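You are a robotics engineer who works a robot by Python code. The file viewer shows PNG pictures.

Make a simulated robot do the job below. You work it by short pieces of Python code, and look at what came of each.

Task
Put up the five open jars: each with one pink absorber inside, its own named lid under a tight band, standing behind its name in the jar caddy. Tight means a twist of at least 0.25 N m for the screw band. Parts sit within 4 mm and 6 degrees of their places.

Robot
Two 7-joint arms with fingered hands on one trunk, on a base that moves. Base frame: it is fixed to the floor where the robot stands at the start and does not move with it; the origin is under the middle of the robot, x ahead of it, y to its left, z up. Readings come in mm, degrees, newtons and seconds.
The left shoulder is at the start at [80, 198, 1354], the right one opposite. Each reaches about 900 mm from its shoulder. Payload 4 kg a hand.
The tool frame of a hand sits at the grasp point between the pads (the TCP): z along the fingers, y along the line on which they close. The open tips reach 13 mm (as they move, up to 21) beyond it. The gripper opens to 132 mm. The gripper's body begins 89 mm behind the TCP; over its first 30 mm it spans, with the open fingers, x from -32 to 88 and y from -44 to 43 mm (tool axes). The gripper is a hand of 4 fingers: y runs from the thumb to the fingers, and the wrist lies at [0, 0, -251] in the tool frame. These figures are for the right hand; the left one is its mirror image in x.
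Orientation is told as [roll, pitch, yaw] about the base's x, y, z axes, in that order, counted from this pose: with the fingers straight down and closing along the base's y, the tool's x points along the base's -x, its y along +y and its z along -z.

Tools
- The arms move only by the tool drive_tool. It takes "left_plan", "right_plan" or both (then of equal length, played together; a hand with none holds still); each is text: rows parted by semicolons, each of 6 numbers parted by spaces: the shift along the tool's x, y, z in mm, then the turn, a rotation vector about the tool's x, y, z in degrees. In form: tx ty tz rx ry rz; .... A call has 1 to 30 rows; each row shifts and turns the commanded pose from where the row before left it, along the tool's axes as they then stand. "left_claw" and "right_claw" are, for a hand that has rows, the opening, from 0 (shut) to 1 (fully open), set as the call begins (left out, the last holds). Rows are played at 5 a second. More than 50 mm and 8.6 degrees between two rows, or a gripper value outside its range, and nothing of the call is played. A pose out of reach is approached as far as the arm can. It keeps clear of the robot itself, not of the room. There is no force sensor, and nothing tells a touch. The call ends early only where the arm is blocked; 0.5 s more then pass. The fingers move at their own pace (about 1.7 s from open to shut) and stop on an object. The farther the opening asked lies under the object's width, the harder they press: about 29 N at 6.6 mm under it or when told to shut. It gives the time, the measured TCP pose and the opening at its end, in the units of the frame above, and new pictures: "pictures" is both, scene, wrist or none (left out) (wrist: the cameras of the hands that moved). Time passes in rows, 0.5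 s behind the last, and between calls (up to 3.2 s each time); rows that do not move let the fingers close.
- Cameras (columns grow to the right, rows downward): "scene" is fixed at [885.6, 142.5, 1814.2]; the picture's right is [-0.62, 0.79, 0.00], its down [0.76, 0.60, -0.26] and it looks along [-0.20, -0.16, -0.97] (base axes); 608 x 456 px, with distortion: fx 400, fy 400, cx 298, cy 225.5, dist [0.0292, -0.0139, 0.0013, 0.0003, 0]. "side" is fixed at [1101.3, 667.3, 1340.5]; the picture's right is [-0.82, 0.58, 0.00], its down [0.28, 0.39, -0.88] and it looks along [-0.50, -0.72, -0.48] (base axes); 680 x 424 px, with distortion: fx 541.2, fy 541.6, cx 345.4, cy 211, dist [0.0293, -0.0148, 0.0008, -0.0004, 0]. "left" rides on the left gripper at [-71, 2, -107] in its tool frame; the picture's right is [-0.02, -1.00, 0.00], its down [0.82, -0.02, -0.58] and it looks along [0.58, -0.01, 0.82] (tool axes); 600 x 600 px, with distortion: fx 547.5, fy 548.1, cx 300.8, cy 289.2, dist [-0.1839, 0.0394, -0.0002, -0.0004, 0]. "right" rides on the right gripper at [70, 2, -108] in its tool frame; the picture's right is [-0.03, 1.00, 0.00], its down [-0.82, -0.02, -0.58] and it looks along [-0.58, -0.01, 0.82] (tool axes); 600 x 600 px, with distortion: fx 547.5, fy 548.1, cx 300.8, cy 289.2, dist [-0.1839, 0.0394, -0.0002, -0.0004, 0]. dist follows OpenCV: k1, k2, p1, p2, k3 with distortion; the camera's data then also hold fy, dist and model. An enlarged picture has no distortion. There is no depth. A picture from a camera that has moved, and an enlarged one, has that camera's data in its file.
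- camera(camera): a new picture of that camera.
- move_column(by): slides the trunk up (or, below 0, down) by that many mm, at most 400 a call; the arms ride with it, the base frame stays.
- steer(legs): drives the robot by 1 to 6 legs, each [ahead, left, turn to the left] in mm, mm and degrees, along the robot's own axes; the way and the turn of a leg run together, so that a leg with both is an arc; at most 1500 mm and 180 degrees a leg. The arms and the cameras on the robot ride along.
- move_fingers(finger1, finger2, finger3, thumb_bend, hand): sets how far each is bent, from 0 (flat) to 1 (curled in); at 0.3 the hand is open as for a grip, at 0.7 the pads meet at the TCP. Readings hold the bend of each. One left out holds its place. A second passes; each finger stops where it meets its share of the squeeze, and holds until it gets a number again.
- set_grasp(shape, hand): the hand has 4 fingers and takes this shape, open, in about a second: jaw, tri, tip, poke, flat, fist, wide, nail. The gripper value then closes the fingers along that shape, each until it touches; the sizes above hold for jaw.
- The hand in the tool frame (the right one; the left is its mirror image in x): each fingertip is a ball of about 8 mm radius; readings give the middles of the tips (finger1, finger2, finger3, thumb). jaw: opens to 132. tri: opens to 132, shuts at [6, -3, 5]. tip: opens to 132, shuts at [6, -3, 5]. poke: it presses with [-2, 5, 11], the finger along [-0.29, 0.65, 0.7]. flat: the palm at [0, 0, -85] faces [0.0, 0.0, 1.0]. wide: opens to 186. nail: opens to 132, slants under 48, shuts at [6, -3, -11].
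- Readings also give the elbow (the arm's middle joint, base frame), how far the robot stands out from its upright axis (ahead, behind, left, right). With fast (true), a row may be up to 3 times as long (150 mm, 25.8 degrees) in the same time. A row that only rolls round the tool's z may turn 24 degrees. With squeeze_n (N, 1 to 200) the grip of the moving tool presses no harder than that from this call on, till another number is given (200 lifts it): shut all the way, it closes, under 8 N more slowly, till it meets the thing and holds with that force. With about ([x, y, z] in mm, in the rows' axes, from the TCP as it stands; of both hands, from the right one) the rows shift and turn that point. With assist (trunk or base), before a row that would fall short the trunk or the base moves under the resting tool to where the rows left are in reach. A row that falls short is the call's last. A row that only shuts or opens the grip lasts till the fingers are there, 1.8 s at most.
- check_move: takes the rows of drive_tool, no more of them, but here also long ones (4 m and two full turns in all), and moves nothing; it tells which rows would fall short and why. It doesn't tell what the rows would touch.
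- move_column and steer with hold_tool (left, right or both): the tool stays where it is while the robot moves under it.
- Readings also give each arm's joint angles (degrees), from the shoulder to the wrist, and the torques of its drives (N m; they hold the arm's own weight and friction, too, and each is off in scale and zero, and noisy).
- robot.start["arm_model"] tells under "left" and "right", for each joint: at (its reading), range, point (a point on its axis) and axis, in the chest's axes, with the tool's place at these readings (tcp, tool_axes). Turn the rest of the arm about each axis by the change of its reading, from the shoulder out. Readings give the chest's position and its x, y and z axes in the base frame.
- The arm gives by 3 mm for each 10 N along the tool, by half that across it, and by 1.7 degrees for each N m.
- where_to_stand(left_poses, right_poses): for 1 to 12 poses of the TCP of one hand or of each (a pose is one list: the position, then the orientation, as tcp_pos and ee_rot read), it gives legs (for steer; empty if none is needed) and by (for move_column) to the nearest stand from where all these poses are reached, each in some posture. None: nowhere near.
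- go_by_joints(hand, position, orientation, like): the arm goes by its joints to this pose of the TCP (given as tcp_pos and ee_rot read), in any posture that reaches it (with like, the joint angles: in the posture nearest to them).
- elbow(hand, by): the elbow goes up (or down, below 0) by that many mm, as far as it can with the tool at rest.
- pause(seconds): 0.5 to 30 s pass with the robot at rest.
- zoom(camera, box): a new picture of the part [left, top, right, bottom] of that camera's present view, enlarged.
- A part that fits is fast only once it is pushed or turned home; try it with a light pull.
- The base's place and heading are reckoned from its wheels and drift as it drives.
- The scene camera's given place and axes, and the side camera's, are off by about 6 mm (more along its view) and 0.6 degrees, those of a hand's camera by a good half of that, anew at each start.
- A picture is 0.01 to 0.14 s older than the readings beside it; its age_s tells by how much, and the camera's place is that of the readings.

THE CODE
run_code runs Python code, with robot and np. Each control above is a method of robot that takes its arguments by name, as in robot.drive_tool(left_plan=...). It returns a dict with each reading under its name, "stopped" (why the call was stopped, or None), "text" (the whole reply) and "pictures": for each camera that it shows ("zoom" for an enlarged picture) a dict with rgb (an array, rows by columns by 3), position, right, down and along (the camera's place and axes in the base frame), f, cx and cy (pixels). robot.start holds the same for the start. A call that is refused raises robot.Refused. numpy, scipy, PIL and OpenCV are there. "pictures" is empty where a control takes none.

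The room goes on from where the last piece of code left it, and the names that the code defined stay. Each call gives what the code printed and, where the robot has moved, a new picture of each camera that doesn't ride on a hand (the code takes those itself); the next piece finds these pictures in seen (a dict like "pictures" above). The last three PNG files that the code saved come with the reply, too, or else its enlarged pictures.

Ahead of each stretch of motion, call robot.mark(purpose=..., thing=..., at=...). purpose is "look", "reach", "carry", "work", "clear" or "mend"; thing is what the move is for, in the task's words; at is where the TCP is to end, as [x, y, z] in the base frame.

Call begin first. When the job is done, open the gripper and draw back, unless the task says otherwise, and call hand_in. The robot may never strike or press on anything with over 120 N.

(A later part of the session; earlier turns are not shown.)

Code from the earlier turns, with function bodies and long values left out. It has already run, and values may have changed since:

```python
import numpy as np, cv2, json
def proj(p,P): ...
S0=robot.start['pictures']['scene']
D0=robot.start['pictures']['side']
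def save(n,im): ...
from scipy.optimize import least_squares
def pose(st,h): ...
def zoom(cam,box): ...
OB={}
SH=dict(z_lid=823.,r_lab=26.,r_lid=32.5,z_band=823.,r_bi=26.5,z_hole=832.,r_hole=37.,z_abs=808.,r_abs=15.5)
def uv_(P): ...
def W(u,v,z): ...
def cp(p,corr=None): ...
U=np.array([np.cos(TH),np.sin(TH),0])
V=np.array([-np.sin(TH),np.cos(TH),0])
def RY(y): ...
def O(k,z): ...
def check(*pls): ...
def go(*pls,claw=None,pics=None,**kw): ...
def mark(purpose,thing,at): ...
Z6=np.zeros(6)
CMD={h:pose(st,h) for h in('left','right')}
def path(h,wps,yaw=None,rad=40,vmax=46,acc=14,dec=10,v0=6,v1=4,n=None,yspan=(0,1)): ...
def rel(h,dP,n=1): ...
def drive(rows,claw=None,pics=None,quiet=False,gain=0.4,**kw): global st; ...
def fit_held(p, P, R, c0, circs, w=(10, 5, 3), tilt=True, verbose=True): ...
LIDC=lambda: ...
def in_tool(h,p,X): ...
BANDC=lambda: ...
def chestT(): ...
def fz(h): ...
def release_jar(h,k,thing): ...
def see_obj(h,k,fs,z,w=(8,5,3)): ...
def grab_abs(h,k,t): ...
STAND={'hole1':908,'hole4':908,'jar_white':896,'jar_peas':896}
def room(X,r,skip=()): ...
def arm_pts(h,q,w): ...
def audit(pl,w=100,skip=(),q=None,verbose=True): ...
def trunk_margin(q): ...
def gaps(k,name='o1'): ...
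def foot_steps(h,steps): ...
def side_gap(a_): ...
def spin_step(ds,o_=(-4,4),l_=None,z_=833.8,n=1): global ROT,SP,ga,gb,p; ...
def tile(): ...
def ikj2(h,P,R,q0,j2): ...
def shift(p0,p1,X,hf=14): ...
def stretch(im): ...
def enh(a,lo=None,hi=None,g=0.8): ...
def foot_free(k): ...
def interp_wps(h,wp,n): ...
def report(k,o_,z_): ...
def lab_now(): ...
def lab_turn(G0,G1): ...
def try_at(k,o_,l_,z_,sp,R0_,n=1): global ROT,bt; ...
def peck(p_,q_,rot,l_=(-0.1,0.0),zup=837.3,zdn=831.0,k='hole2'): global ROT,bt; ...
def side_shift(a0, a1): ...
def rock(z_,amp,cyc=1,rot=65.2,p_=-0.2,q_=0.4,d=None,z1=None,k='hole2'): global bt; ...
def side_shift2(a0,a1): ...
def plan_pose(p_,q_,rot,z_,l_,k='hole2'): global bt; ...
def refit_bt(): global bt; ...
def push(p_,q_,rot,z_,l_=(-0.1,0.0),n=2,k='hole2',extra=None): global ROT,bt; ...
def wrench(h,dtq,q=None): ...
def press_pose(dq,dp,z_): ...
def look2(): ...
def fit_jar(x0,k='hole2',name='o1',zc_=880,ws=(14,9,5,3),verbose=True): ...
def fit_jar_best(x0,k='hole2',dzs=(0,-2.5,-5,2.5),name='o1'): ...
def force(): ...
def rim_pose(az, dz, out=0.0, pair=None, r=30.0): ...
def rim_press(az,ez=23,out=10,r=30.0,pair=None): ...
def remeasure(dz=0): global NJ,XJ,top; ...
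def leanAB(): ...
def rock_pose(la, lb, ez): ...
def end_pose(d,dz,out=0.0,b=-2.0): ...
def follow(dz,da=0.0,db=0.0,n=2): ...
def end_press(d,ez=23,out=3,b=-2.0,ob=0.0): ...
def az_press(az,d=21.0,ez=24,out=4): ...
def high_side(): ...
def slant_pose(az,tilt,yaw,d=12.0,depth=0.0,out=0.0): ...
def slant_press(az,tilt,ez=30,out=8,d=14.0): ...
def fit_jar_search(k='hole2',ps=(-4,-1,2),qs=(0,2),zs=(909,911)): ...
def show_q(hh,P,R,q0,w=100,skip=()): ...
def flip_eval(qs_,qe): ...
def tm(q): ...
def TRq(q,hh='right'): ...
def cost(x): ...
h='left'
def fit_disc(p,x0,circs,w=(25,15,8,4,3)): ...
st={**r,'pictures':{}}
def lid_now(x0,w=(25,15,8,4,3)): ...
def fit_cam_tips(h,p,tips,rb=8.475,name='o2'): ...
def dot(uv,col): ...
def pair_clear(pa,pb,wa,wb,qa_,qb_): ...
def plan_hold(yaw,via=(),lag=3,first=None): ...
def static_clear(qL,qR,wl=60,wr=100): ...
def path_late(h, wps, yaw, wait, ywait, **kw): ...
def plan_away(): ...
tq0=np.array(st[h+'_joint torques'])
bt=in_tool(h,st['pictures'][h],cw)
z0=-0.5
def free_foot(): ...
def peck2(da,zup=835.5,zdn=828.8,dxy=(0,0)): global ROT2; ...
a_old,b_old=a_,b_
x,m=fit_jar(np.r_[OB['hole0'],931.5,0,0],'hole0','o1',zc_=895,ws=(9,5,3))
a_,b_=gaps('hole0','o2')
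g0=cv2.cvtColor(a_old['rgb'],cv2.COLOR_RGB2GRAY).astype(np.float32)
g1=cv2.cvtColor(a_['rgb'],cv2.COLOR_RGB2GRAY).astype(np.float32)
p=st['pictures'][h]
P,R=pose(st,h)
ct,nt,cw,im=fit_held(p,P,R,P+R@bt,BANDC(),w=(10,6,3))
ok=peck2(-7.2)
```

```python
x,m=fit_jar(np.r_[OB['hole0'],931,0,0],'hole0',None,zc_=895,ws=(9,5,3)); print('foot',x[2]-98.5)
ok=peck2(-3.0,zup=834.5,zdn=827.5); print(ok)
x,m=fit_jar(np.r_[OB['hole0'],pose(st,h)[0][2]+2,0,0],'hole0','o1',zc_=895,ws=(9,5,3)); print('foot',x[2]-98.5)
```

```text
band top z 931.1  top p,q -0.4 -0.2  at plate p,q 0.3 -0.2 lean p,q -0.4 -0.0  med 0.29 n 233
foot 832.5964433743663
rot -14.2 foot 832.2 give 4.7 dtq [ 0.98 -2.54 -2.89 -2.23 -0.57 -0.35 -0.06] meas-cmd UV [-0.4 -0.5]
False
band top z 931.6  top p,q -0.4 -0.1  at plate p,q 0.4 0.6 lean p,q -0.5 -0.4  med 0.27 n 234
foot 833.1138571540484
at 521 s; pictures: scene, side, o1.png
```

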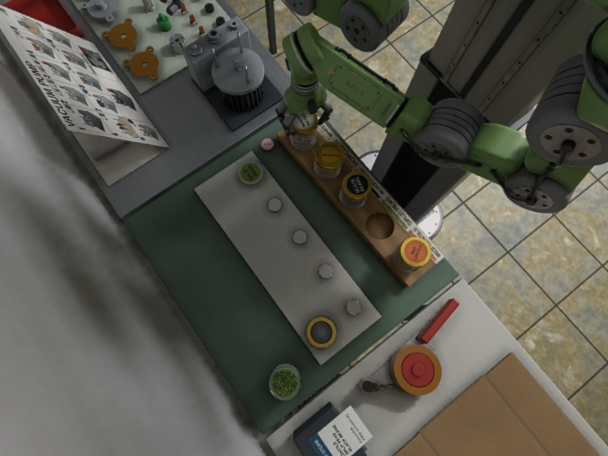

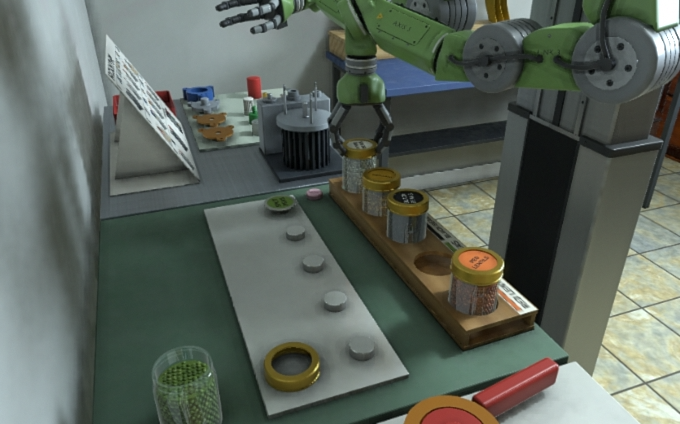

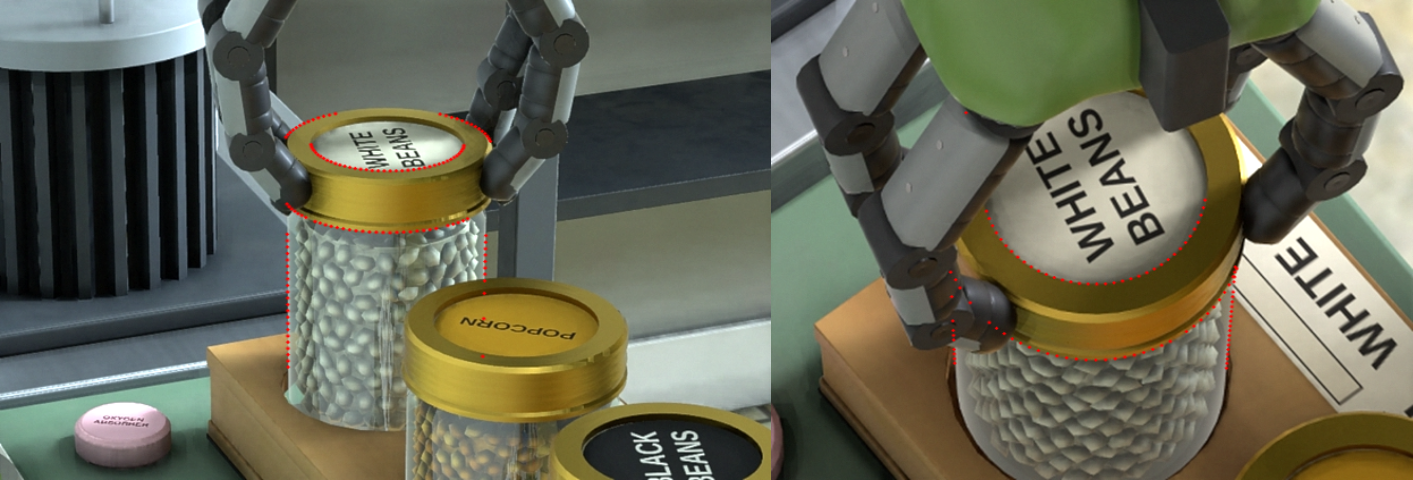

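```python
ok=peck2(6.6,zup=835.0,zdn=828.0); print(ok)
x,m=fit_jar(np.r_[OB['hole0'],pose(st,h)[0][2]+2,0,0],'hole0','o1',zc_=895,ws=(9,5,3)); print('foot',x[2]-98.5)
```

```text
rot -7.6 foot 829.1 give 1.1 dtq [ 0.51 -0.77 -0.39  0.31 -0.22 -0.2  -0.1 ] meas-cmd UV [-0.5  0.3]
True
band top z 929.0  top p,q 0.2 0.1  at plate p,q 0.3 0.4 lean p,q -0.1 -0.2  med 0.26 n 226
foot 830.5425206637047
at 522 s; pictures: scene, side, o1.png
```

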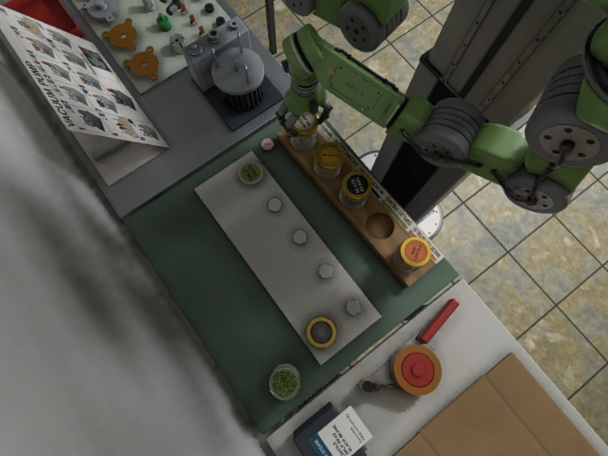

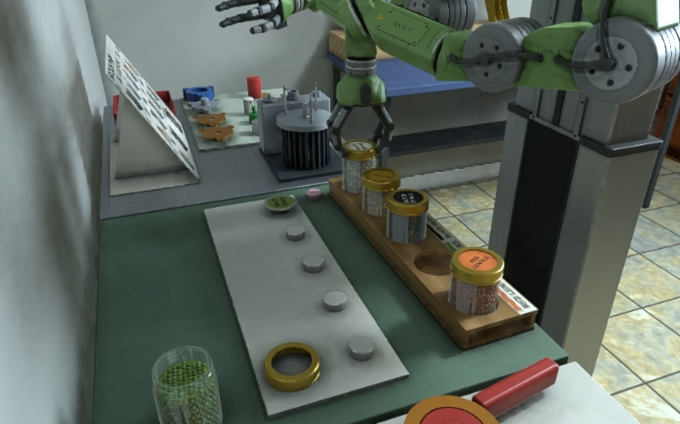

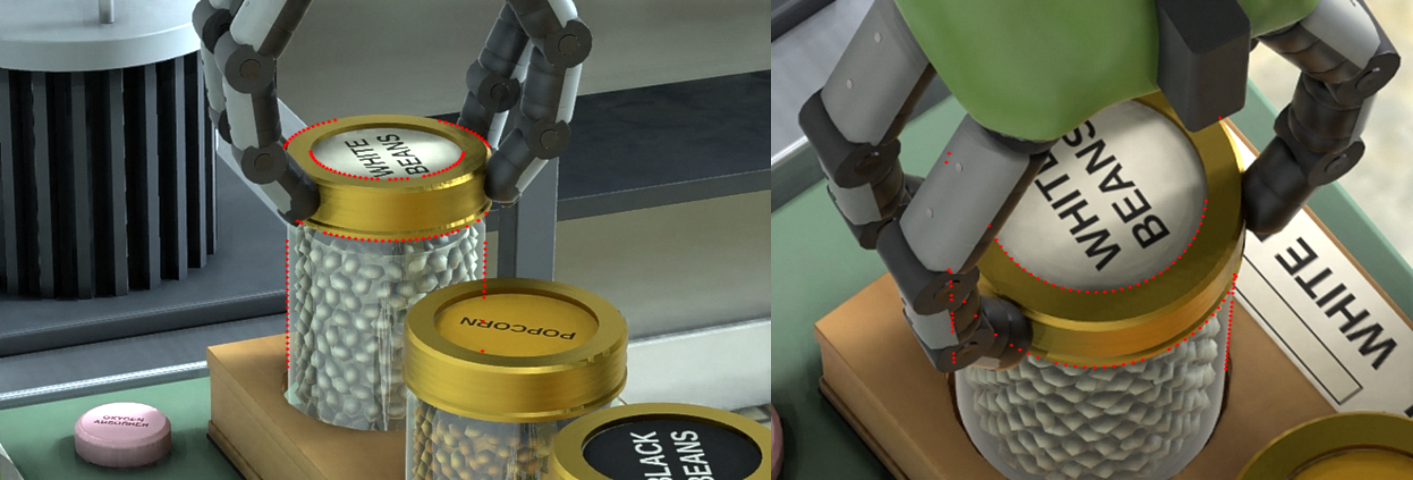

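```python
mark('carry','white bean jar into the caddy',O('hole0',908))
drive({h:rel(h,[0,0,-6],2)},gain=0,quiet=True)
print('give',round(fz(h)-z0,1),'dtq',np.array(st[h+'_joint torques'])-tq0,'foot',pose(st,h)[0][2]-bt[2]-98.5)
```

```text
give 3.4 dtq [-0.18 -0.37 -1.03 -0.69 -0.07  0.01 -0.04] foot 825.4424949423344
at 523 s; pictures: scene, side
```

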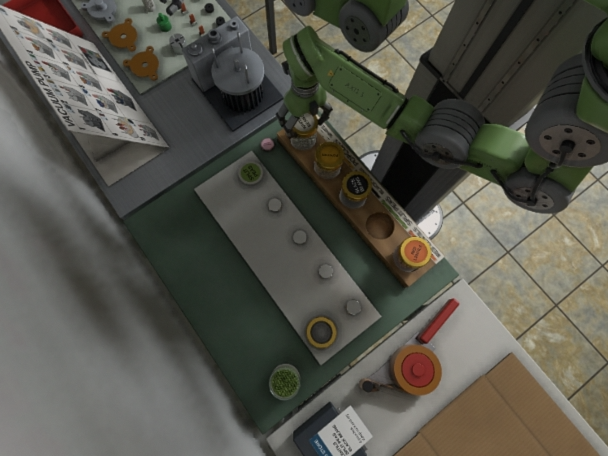

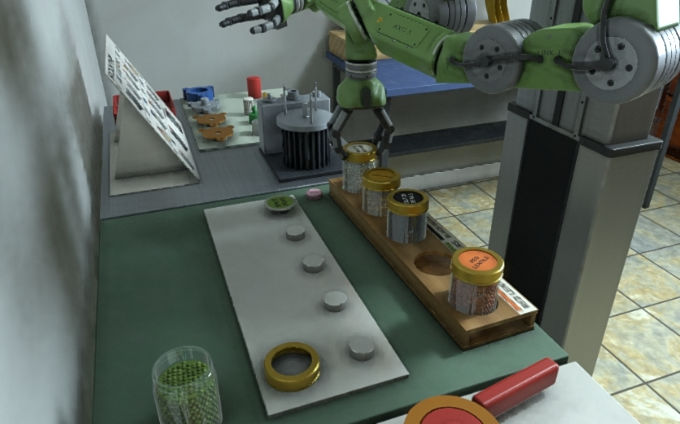

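```python
drive({h:rel(h,[0,0,-7],2)},gain=0,quiet=True)
print('give',round(fz(h)-z0,1),'dtq',np.array(st[h+'_joint torques'])-tq0,'foot',pose(st,h)[0][2]-bt[2]-98.5)
x,m=fit_jar(np.r_[OB['hole0'],pose(st,h)[0][2]+2,0,0],'hole0','o1',zc_=890,ws=(9,5,3)); print('foot',x[2]-98.5)
```

```text
give 2.5 dtq [ 0.46 -1.23 -1.22 -0.17 -0.33 -0.11 -0.11] foot 817.5424949423344
band top z 916.6  top p,q -0.2 0.5  at plate p,q 0.1 0.9 lean p,q -0.2 -0.3  med 0.25 n 229
foot 818.1373310532455
at 524 s; pictures: scene, side, o1.png
```

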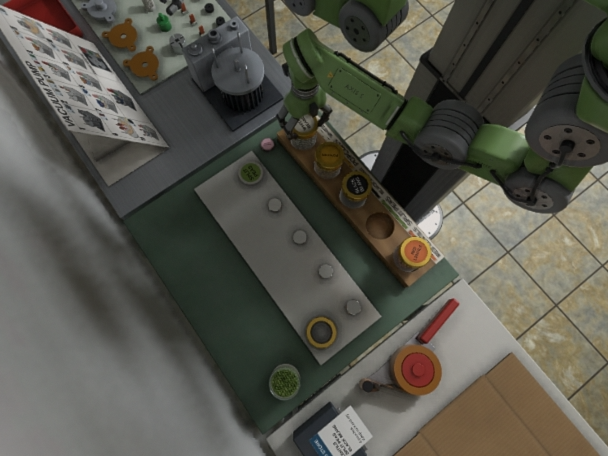

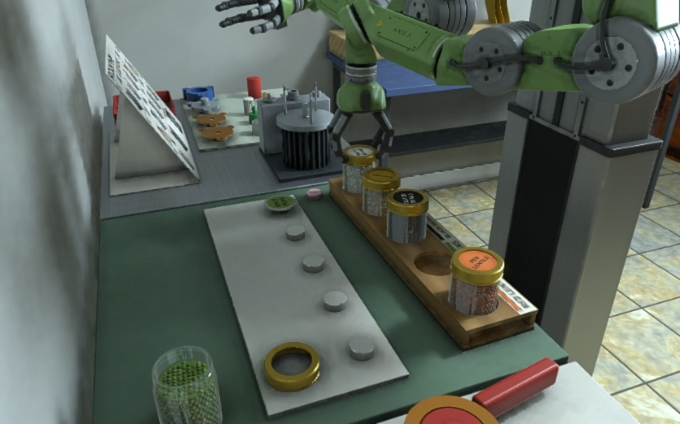

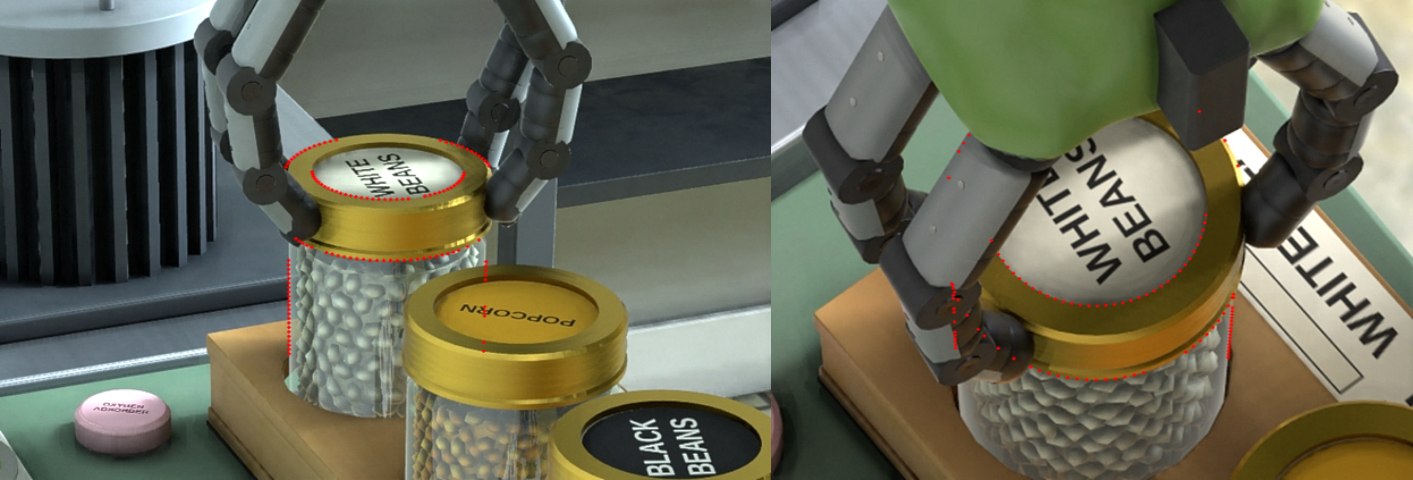

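```python
drive({h:rel(h,[0,0,-4.5])+rel(h,[0,0,-3.3])+rel(h,[0,0,-2.0])},gain=0,quiet=True)
print('give',round(fz(h)-z0,1),'dtq',np.array(st[h+'_joint torques'])-tq0,'foot',pose(st,h)[0][2]-bt[2]-98.5)
x,m=fit_jar(np.r_[OB['hole0'],pose(st,h)[0][2]+2,0,0],'hole0','o1',zc_=885,ws=(9,5,3)); print('foot',x[2]-98.5)
```

```text
give 3.9 dtq [ 0.45 -2.8  -2.1  -1.21 -0.23  0.18 -0.11] foot 809.1424949423345
band top z 908.6  top p,q 0.1 -0.2  at plate p,q 0.3 0.2 lean p,q -0.2 -0.3  med 0.34 n 229
foot 810.117106235455
at 525 s; pictures: scene, side, o1.png
```

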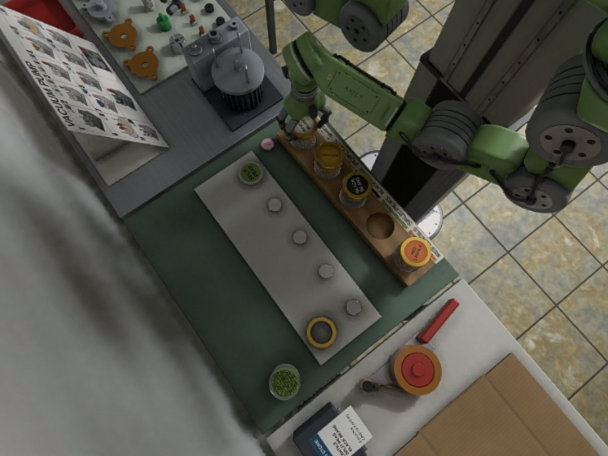

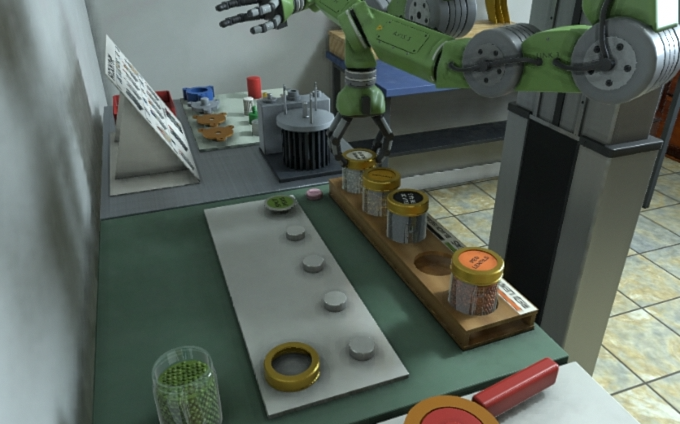

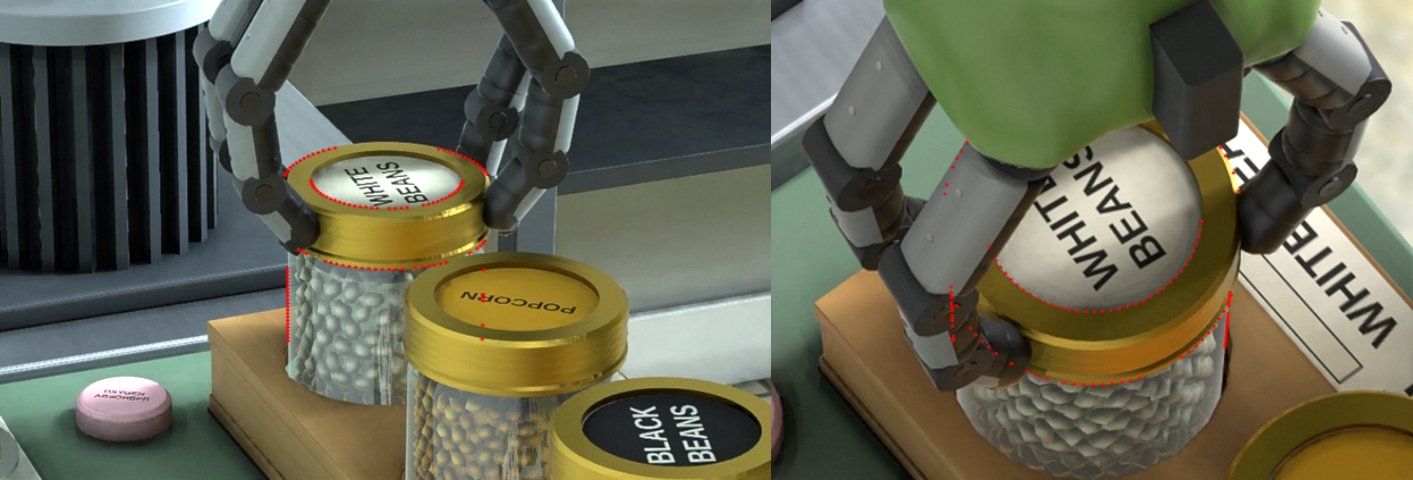

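```python
release_jar(h,'hole0','white bean jar'); STAND['hole0']=908.6
u,v=proj(cp(S0),W(565,-90,820))[0]; b_=zoom('scene',[u-34,v-26,u+34,v+26]); im=np.clip(b_['rgb']*2.0,0,255).astype(np.uint8); q=cp(b_)
def dots(im,q,X,col):
    for uu,vv in proj(q,X): cv2.circle(im,(int(uu*16),int(vv*16)),18,col,-1,cv2.LINE_AA,4)
t_=np.linspace(0,2*np.pi,30)
dots(im,q,O('abs0',811.1)+np.stack([17.7*np.cos(t_),17.7*np.sin(t_),0*t_],1),(255,0,0))
for uu in (540,550,560): dots(im,q,np.array([W(uu,vv,838.2) for vv in range(-110,-30,5)]),(0,255,255))
for vv in (-100,-90): dots(im,q,np.array([W(uu,vv,838.2) for uu in range(500,570,5)]),(0,0,255))
save('o1',cv2.resize(im,None,fx=1.6,fy=1.6))
```

```text
at 526 s; pictures: scene, side, o1.png
```

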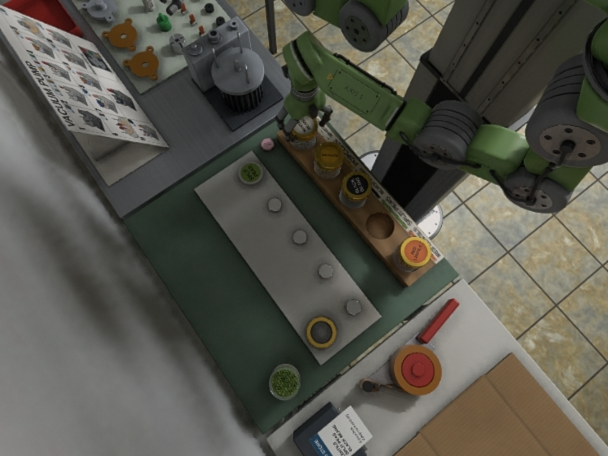

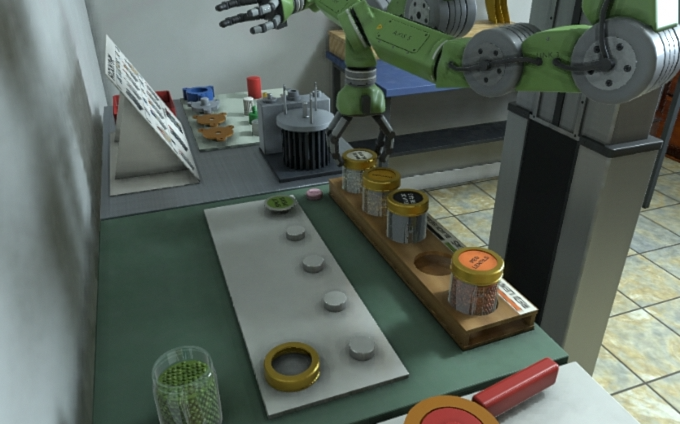

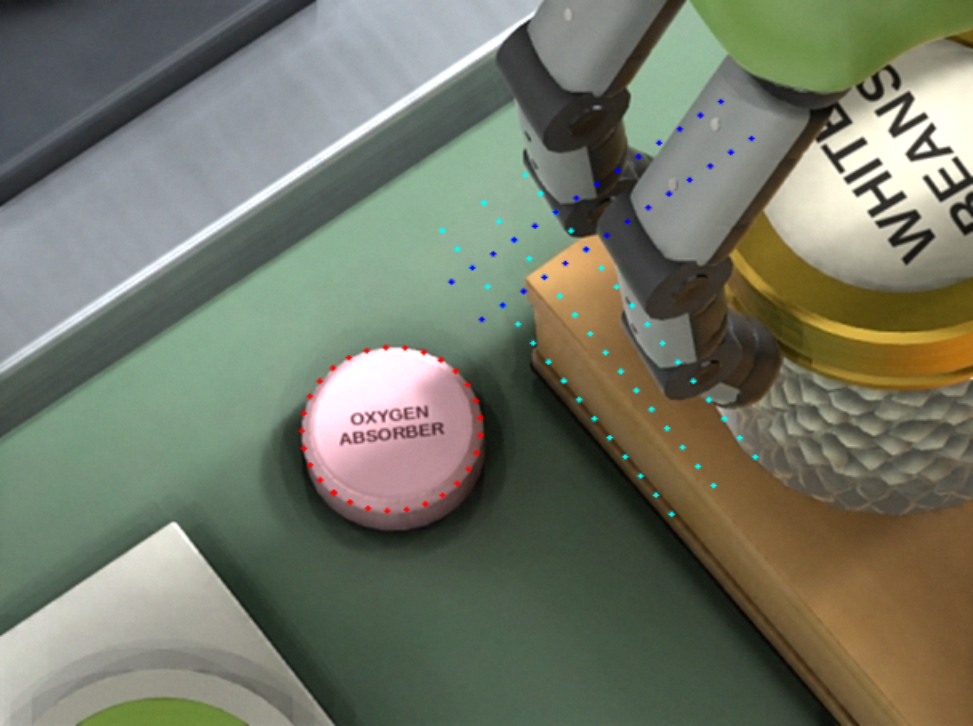

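```python
def unproj(q,uv,z):
    f=lambda x:proj(q,np.r_[x,z])[0]-np.array(uv); return uv_(least_squares(f,OB['abs0']).x)
print([unproj(q,np.array(x)/1.6,z_).round(0) for x,z_ in (((0,435),801.5),((510,100),801.5),((527,278),838.2),((533,368),801.5),((175,521),808.3))])
c,A=chestT(); P=CMD[h][0]; Ab=O('abs0',0)
pl=path(h,[P+[0,0,34],Ab+[0,0,940],Ab+[0,0,856]],yaw=-19,rad=[18,50],v0=5,acc=10,v1=4,yspan=(0.12,1))
qs_=audit(pl,w=78); print([(round(P[2]),round(q_[6])) for q_,(P,R) in zip(qs_,pl['wps'])]); print([round(room(*arm_pts(h,q_,78))['hole0']) for q_ in qs_])
print([static_clear(q_,np.array(st['right_joint angles']),78) for q_ in qs_])
print(check(pl)); show_q(h,O('abs0',814),RY(-19),qs_[-1],32)
```

```text
[array([ 647., -143.]), array([ 522., -143.]), array([553., -92.]), array([553., -92.]), array([ 631., -104.])]
left n 12 end q [ -62.   15.   59.   11.   32. -102.  165.] err 0.0 {'hole1': (44, 0), 'hole0': (2, 0), 'pump': (28, 7), 'caddy': (28, 11)}
[(912, 103), (922, 108), (935, 115), (940, 121), (940, 126), (937, 131), (922, 135), (901, 141), (883, 147), (870, 153), (861, 159), (856, 165)]
[2, 4, 13, 16, 16, 14, 21, 33, 40, 45, 38, 32]
[56, 54, 53, 59, 70, 86, 102, 107, 107, 108, 109, 109]
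every row is in reach
TCP [586. -94.] 814 q [-62.  18.  50.  12.  29. -95. 162.] err 0.0 trunk 106 elbow [ 449.  166. 1156.] wrist [ 586.  -94. 1065.] {'hole0': 18, 'pump': 51, 'caddy': 12}
at 526 s; pictures: scene, side
```

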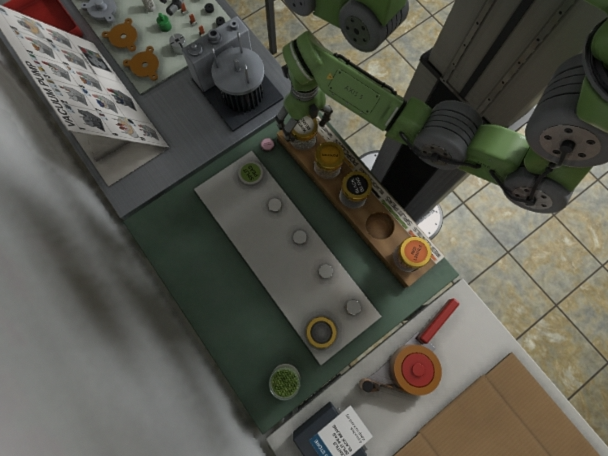

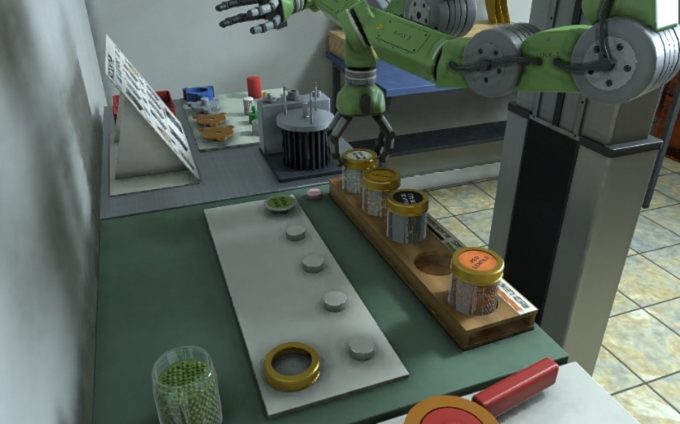

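```python
name='peas'; label='split pea'
mark('reach','pink absorber',O('abs0',814.3))
go(pl,pics='wrist')
t,xy=see_obj(h,'abs0',['far','near'],811.1)
x,m=fit_jar(np.r_[OB['hole0'],908.5,0,0],'hole0','o2',ws=(9,5,3))
```

```text
left meas-cmd [ 0.14 -0.58  0.8 ] [-0.11 -0.17  0.02]
left uvz [586.47 -94.33 856.8 ] rpy [  0.    -0.2  -18.98] w 77.3 q [-62.6, 14.0, 59.4, 11.3, 31.4, -101.7, 165.0] 
   tq [0.06, 15.84, 13.74, 6.06, -0.2, 0.06, -0.06] tips [[-18.3, 46.8, 5.2], [18.2, 48.3, 5.0], [17.4, -46.8, 5.5], [-19.4, -46.5, 5.3]]
clock 529.2 stopped None chest z 1350.4
left rows 12 err [ 0.14 -0.58  0.8 ]
abs0 seen at [ 544.47 -236.57] shift [0.11 0.24] [('abs0:far', 36, 0.06), ('abs0:near', 23, 0.08)]
abs0 in tool [ 0.36 -0.75 45.92]
band top z 908.5  top p,q 0.4 0.3  at plate p,q 0.3 0.4 lean p,q 0.1 -0.0  med 0.25 n 260
at 529 s; pictures: scene, side, o1.png, o2.png
```

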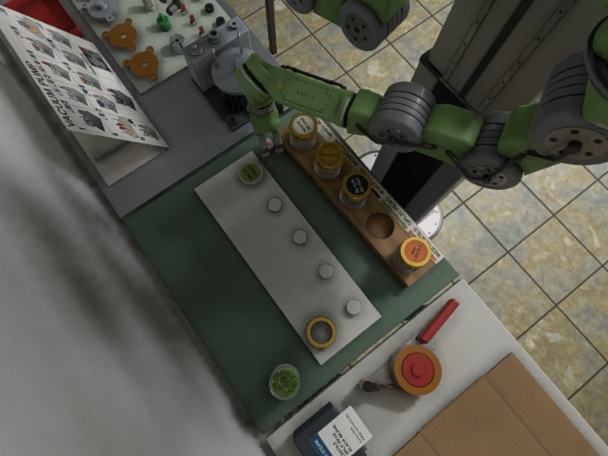

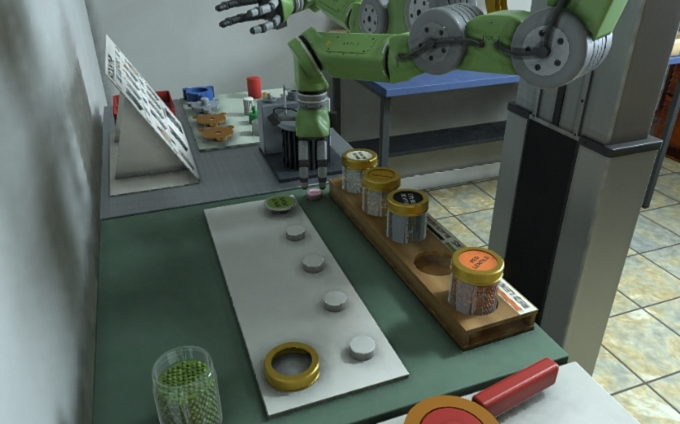

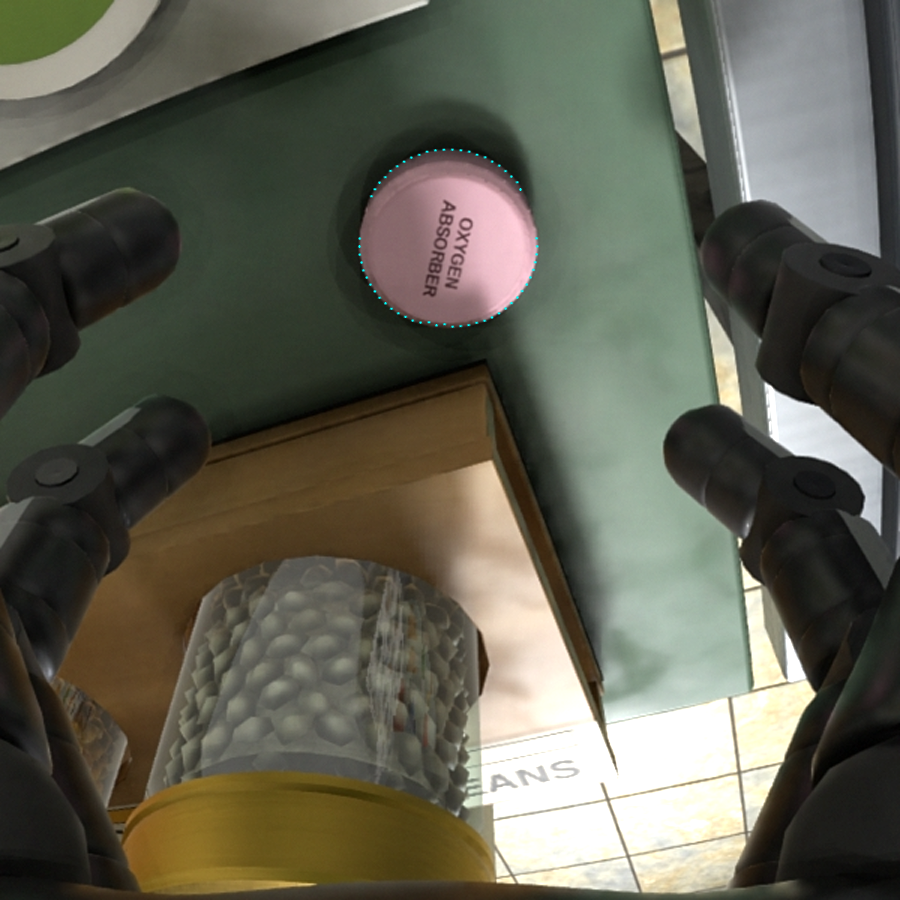

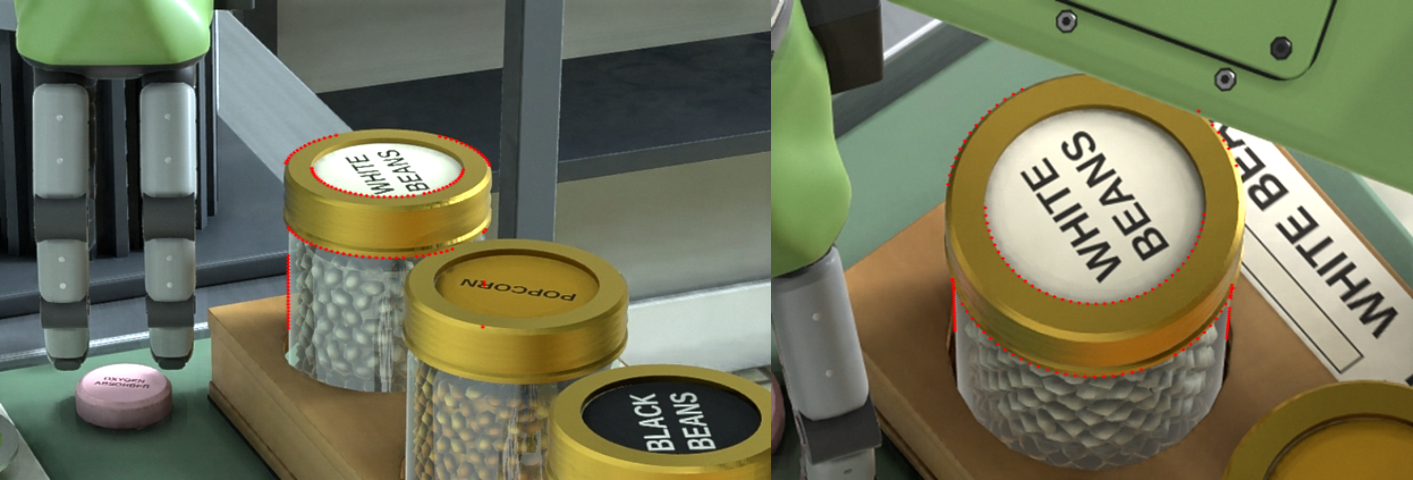

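```python
t2=t.copy(); t2[0]-=0.6
grab_abs(h,'abs0',t2)
save('o2',np.clip(cv2.resize(st['pictures'][h]['rgb'],None,fx=1.5,fy=1.5)*1.4,0,255).astype(np.uint8))
c,A=chestT()
P=CMD[h][0]; J=O('jar_peas',0); d=(J-P)*[1,1,0]; d/=np.linalg.norm(d)
for yw in (0,):
    pl=path(h,[P+[0,0,80],P+120*d+[0,0,118],J-95*d+[0,0,935],J+[0,0,935],J+[0,0,910.3]],yaw=yw,rad=[45,60,60,20],yspan=(0.3,0.9),v1=2.5,dec=6)
    qs_=audit(pl,w=16,skip=('jar_peas',)); print([trunk_margin(q_) for q_ in qs_]); print([round(q_[6]) for q_ in qs_]); print([round(room(*arm_pts(h,q_,16))['hole0']) for q_ in qs_]); print(check(pl))
```

```text
at table z 814.8 give 0.8316807014625738
left meas-cmd [-0.07 -0.24  0.33] [-0.1  -0.15 -0.06]
left uvz [586.16 -95.54 814.3 ] rpy [  0.    -0.3  -19.08] w 13.9 q [-62.7, 18.4, 49.4, 11.1, 28.0, -94.0, 161.6] 
   tq [0.52, 15.25, 12.71, 5.43, -0.11, 0.1, -0.05] tips [[-17.8, 15.4, 5.3], [17.8, 16.2, 5.0], [18.3, -15.3, 4.2], [-19.4, -12.4, 5.4]]
clock 532.0 stopped None chest z 1350.3
left n 20 end q [   7.   32.   44.   12.   35. -108.  118.] err 0.0 {'hole0': (22, 0), 'wall': (40, 18), 'pump': (50, 1), 'caddy': (9, 0)}
[106, 106, 106, 105, 102, 98, 92, 84, 76, 70, 72, 84, 103, 126, 148, 167, 184, 194, 197, 198]
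[162, 164, 166, 164, 161, 157, 153, 149, 145, 141, 137, 133, 129, 126, 124, 122, 120, 119, 118, 118]
[22, 31, 34, 43, 67, 102, 141, 182, 225, 268, 312, 356, 375, 389, 404, 418, 431, 438, 438, 437]
every row is in reach
at 532 s; pictures: scene, side, o2.png
```

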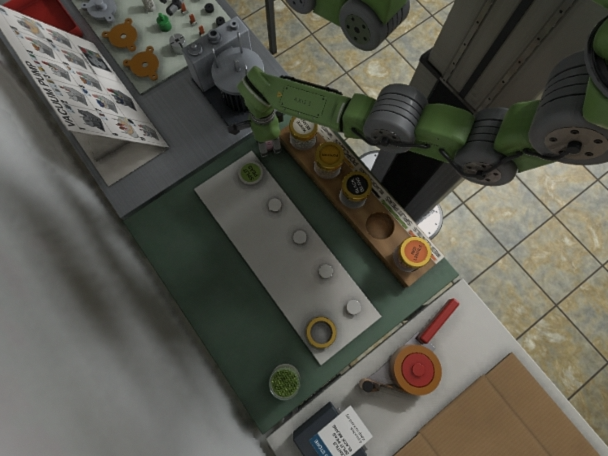

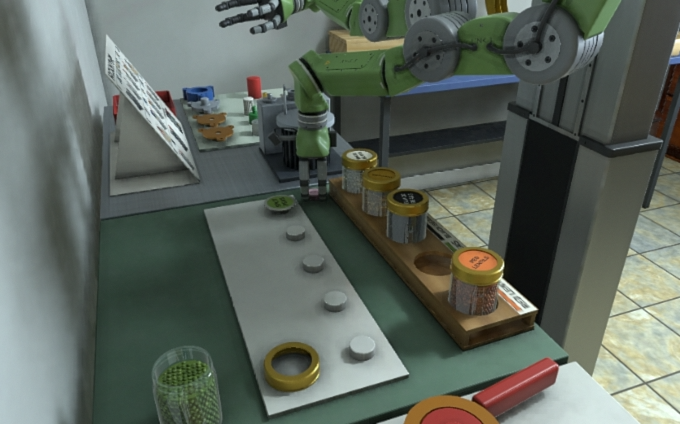

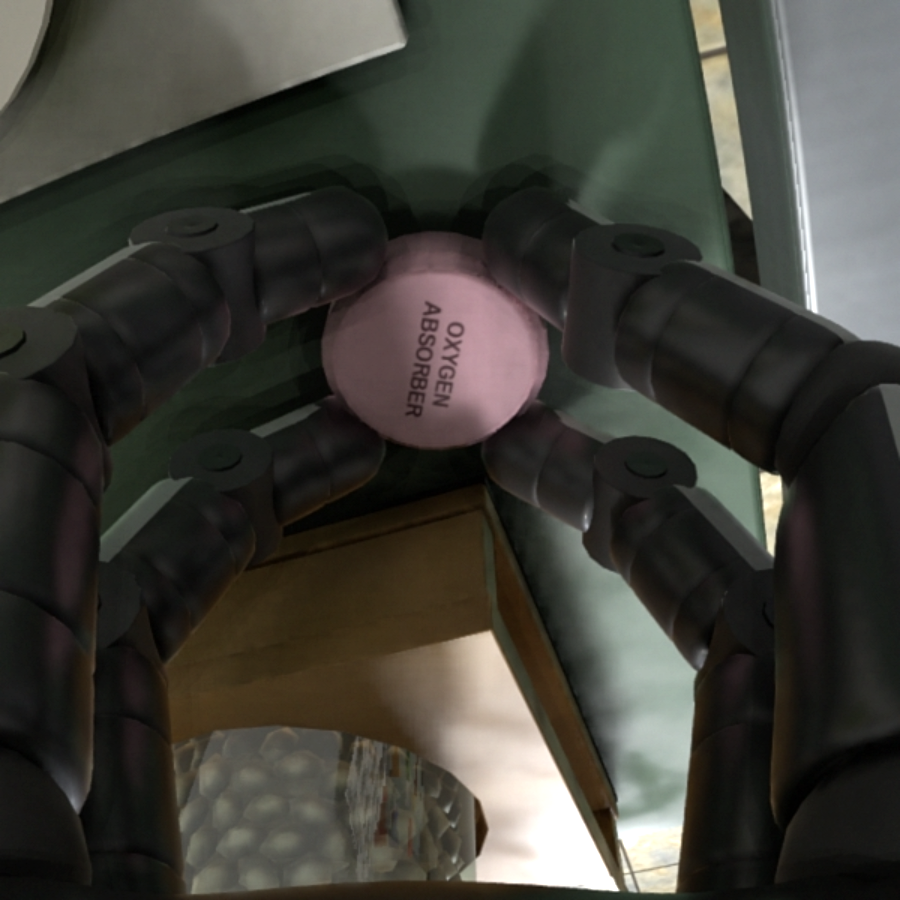

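```python
mark('carry','pink absorber into the %s jar'%label,J+[0,0,910])
go(pl,pics='wrist')
t,xy=see_obj(h,'jar_peas',['side','near'],896)
u,v=proj(cp(D0),O('jar_peas',895))[0]; p=zoom('side',[u-80,v-50,u+80,v+50]); save('o2',np.clip(p['rgb']*1.8,0,255).astype(np.uint8))
```

```text
left meas-cmd [ 0.08  0.94 -0.19] [-0.15 -0.17 -0.18]
left uvz [907.7  428.85 910.1 ] rpy [-0.1  -0.2  -0.18] w 11.8 q [6.5, 30.7, 45.0, 14.6, 35.6, -109.7, 118.4] 
   tq [0.04, 19.16, 13.97, 5.42, -0.09, 0.14, -0.05] tips [[-17.8, 11.1, 2.6], [18.1, 12.2, 2.9], [17.9, -12.8, 4.4], [-18.2, -8.0, 3.4]]
clock 536.6 stopped None chest z 1346.2
left rows 20 err [ 0.08  0.94 -0.2 ]
jar_peas seen at [985.49 187.99] shift [-0.33 -0.37] [('jar_peas:side', 28, 0.19), ('jar_peas:near', 24, 0.09)]
jar_peas in tool [ 0.09 -0.14 13.58]
at 537 s; pictures: scene, side, o1.png, o2.png
```

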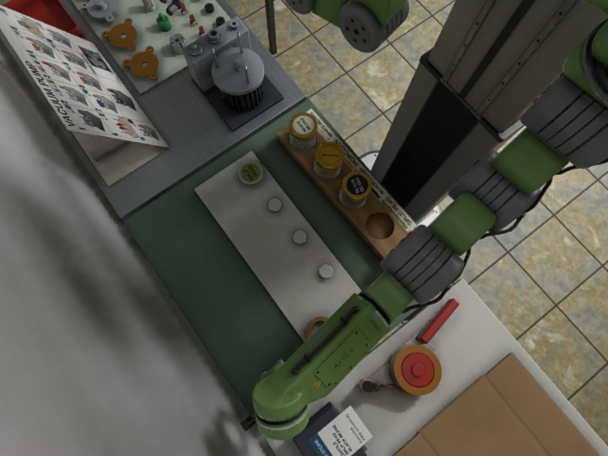

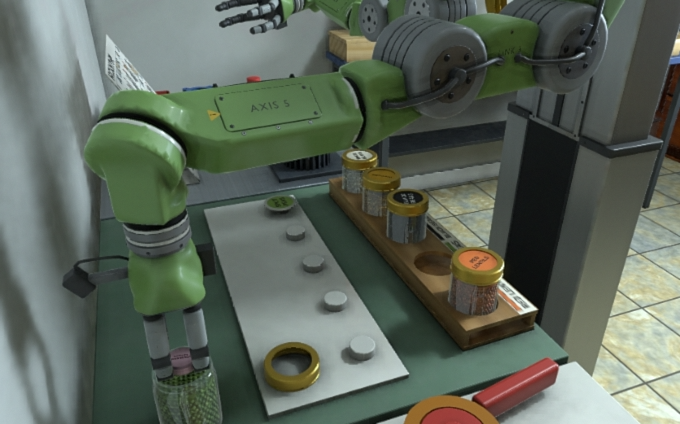

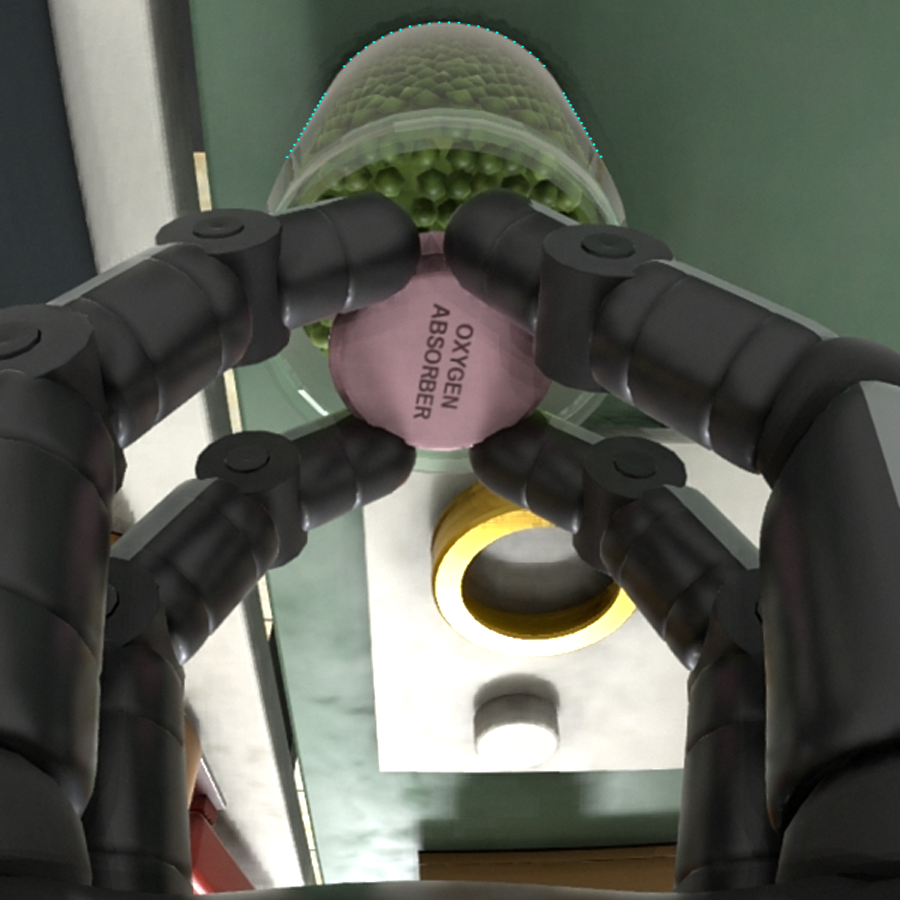

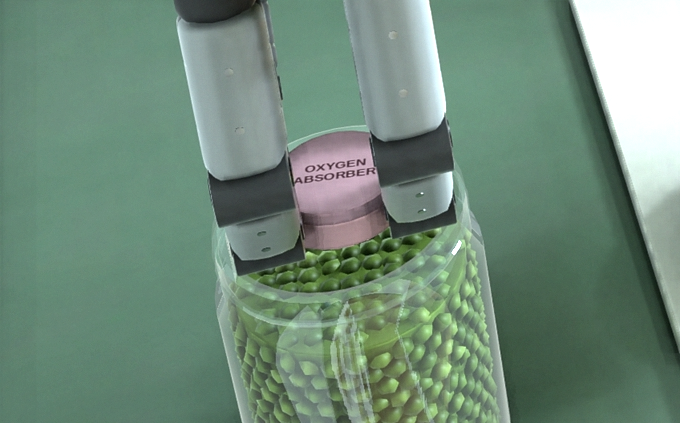

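```python
mark('clear','pink absorber',O('jar_peas',910))
drive({h:[Z6]*2},claw={h:28},pics='wrist',gain=0.3,quiet=True)
print(st['left_grip_width'],st['left_fingertips'])
save('o2',np.clip(st['pictures'][h]['rgb']*1.3,0,255).astype(np.uint8))
u,v=proj(cp(D0),O('jar_peas',895))[0]; p=zoom('side',[u-80,v-50,u+80,v+50]); save('o3',np.clip(p['rgb']*1.8,0,255).astype(np.uint8))
```

```text
27.1 [[-17.3, 20.1, 5.4], [18.1, 20.6, 4.7], [17.7, -20.0, 5.1], [-18.2, -21.3, 5.4]]
at 538 s; pictures: scene, side, o2.png, o3.png
```

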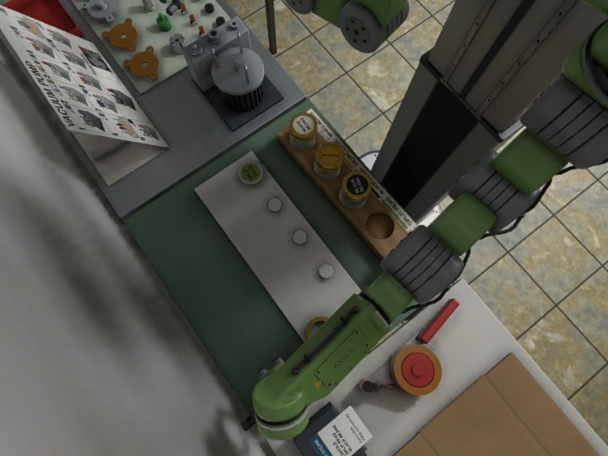

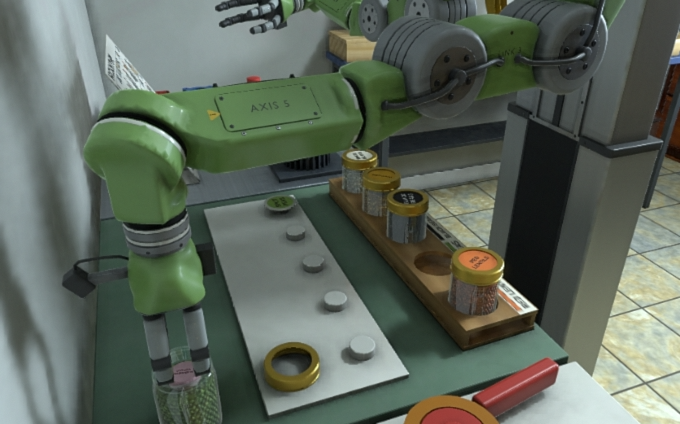

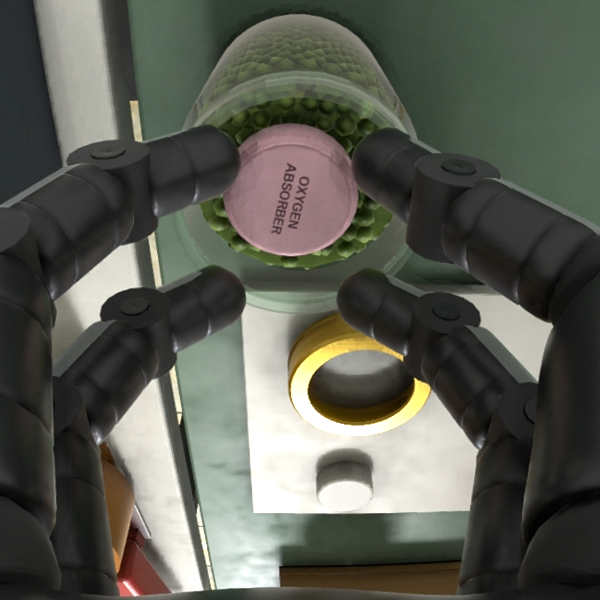

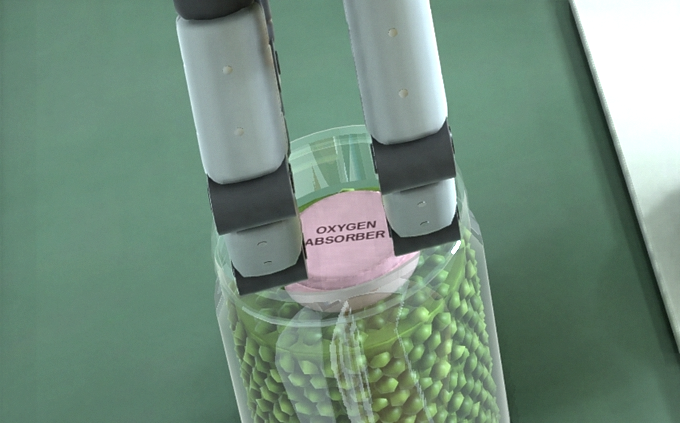

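```python
P=CMD[h][0]; Ld=O('lid_peas',0); d=(Ld-P)*[1,1,0]; d/=np.linalg.norm(d)
pl=path(h,[P+[0,0,30],P-100*U+0.25*((Ld-P)@V)*V+[0,0,32],Ld-25*d+[0,0,915],Ld+[0,0,862]],yaw=-25,rad=[25,80,50],v0=10,v1=4)
qs_=audit(pl,w=72,skip=('jar_peas',)); print([trunk_margin(q_) for q_ in qs_],[round(q_[6]) for q_ in qs_]); print(check(pl)); print([np.round(w_[0]-P).tolist() for w_ in pl['wps'][:3]])
assert min(trunk_margin(q_) for q_ in qs_)>=8
mark('reach',label+' lid',Ld+[0,0,831])
go({**pl,'wps':pl['wps'][:1],'yaw':0},quiet=True,gain=0)
go({**pl,'wps':pl['wps'][1:]},claw={h:73},pics='wrist')
t,xy=see_obj(h,'lid_peas',['lab','far','near'],SH['z_lid'])
p=st['pictures'][h]; ct,nt,c_,im=fit_held(p,*pose(st,h),np.r_[xy,827.8],LIDC()); print('by its size',in_tool(h,p,c_),'by the arm',pose(st,h)[0][2]-827.8,CMD[h][0][2]-827.8)
```

```text
left n 16 end q [ -52.   17.   55.   15.   33. -105.  149.] err 0.0 {'wall': (41, 0)}
[193, 173, 141, 110, 86, 72, 69, 72, 79, 86, 93, 99, 103, 106, 107, 108] [119, 121, 125, 129, 133, 136, 140, 143, 146, 150, 152, 154, 154, 153, 151, 149]
every row is in reach
[[-1.0, -1.0, 16.0], [-20.0, -15.0, 30.0], [-54.0, -39.0, 31.0]]
left rows 1 err [-1.07 -0.25 -3.11]
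left meas-cmd [ 1.57 -0.82 -0.89] [ 0.36 -0.03  0.22]
left uvz [676.05 -45.58 861.1 ] rpy [  0.3    0.2  -24.78] w 73.5 q [-51.5, 18.0, 53.2, 14.8, 32.5, -104.0, 149.0] 
   tq [0.52, 16.26, 13.57, 6.02, -0.09, 0.06, -0.08] tips [[-18.5, 43.9, 4.4], [18.1, 44.0, 5.2], [18.4, -44.8, 5.8], [-19.7, -44.0, 6.0]]
clock 542.2 stopped None chest z 1351.3
left rows 15 err [ 1.57 -0.81 -0.9 ]
lid_peas seen at [ 641.79 -211.32] shift [-0.05  0.37] [('lid_peas:lab', 60, 0.35), ('lid_peas:far', 27, 0.53), ('lid_peas:near', 24, 0.24)]
lid_peas in tool [ 1.19  0.82 31.91]
held: centre in tool [ 2.47 -0.4  35.49] tilt in tool (deg) [0.32 0.75] world [ 641.26 -211.03  825.61] world tilt [0.19 0.43] med px 0.21 n 139
by its size [ 1.78  0.7  34.08] by the arm 33.30000000000007 33.83679256865878
at 542 s; pictures: scene, side, o1.png
```

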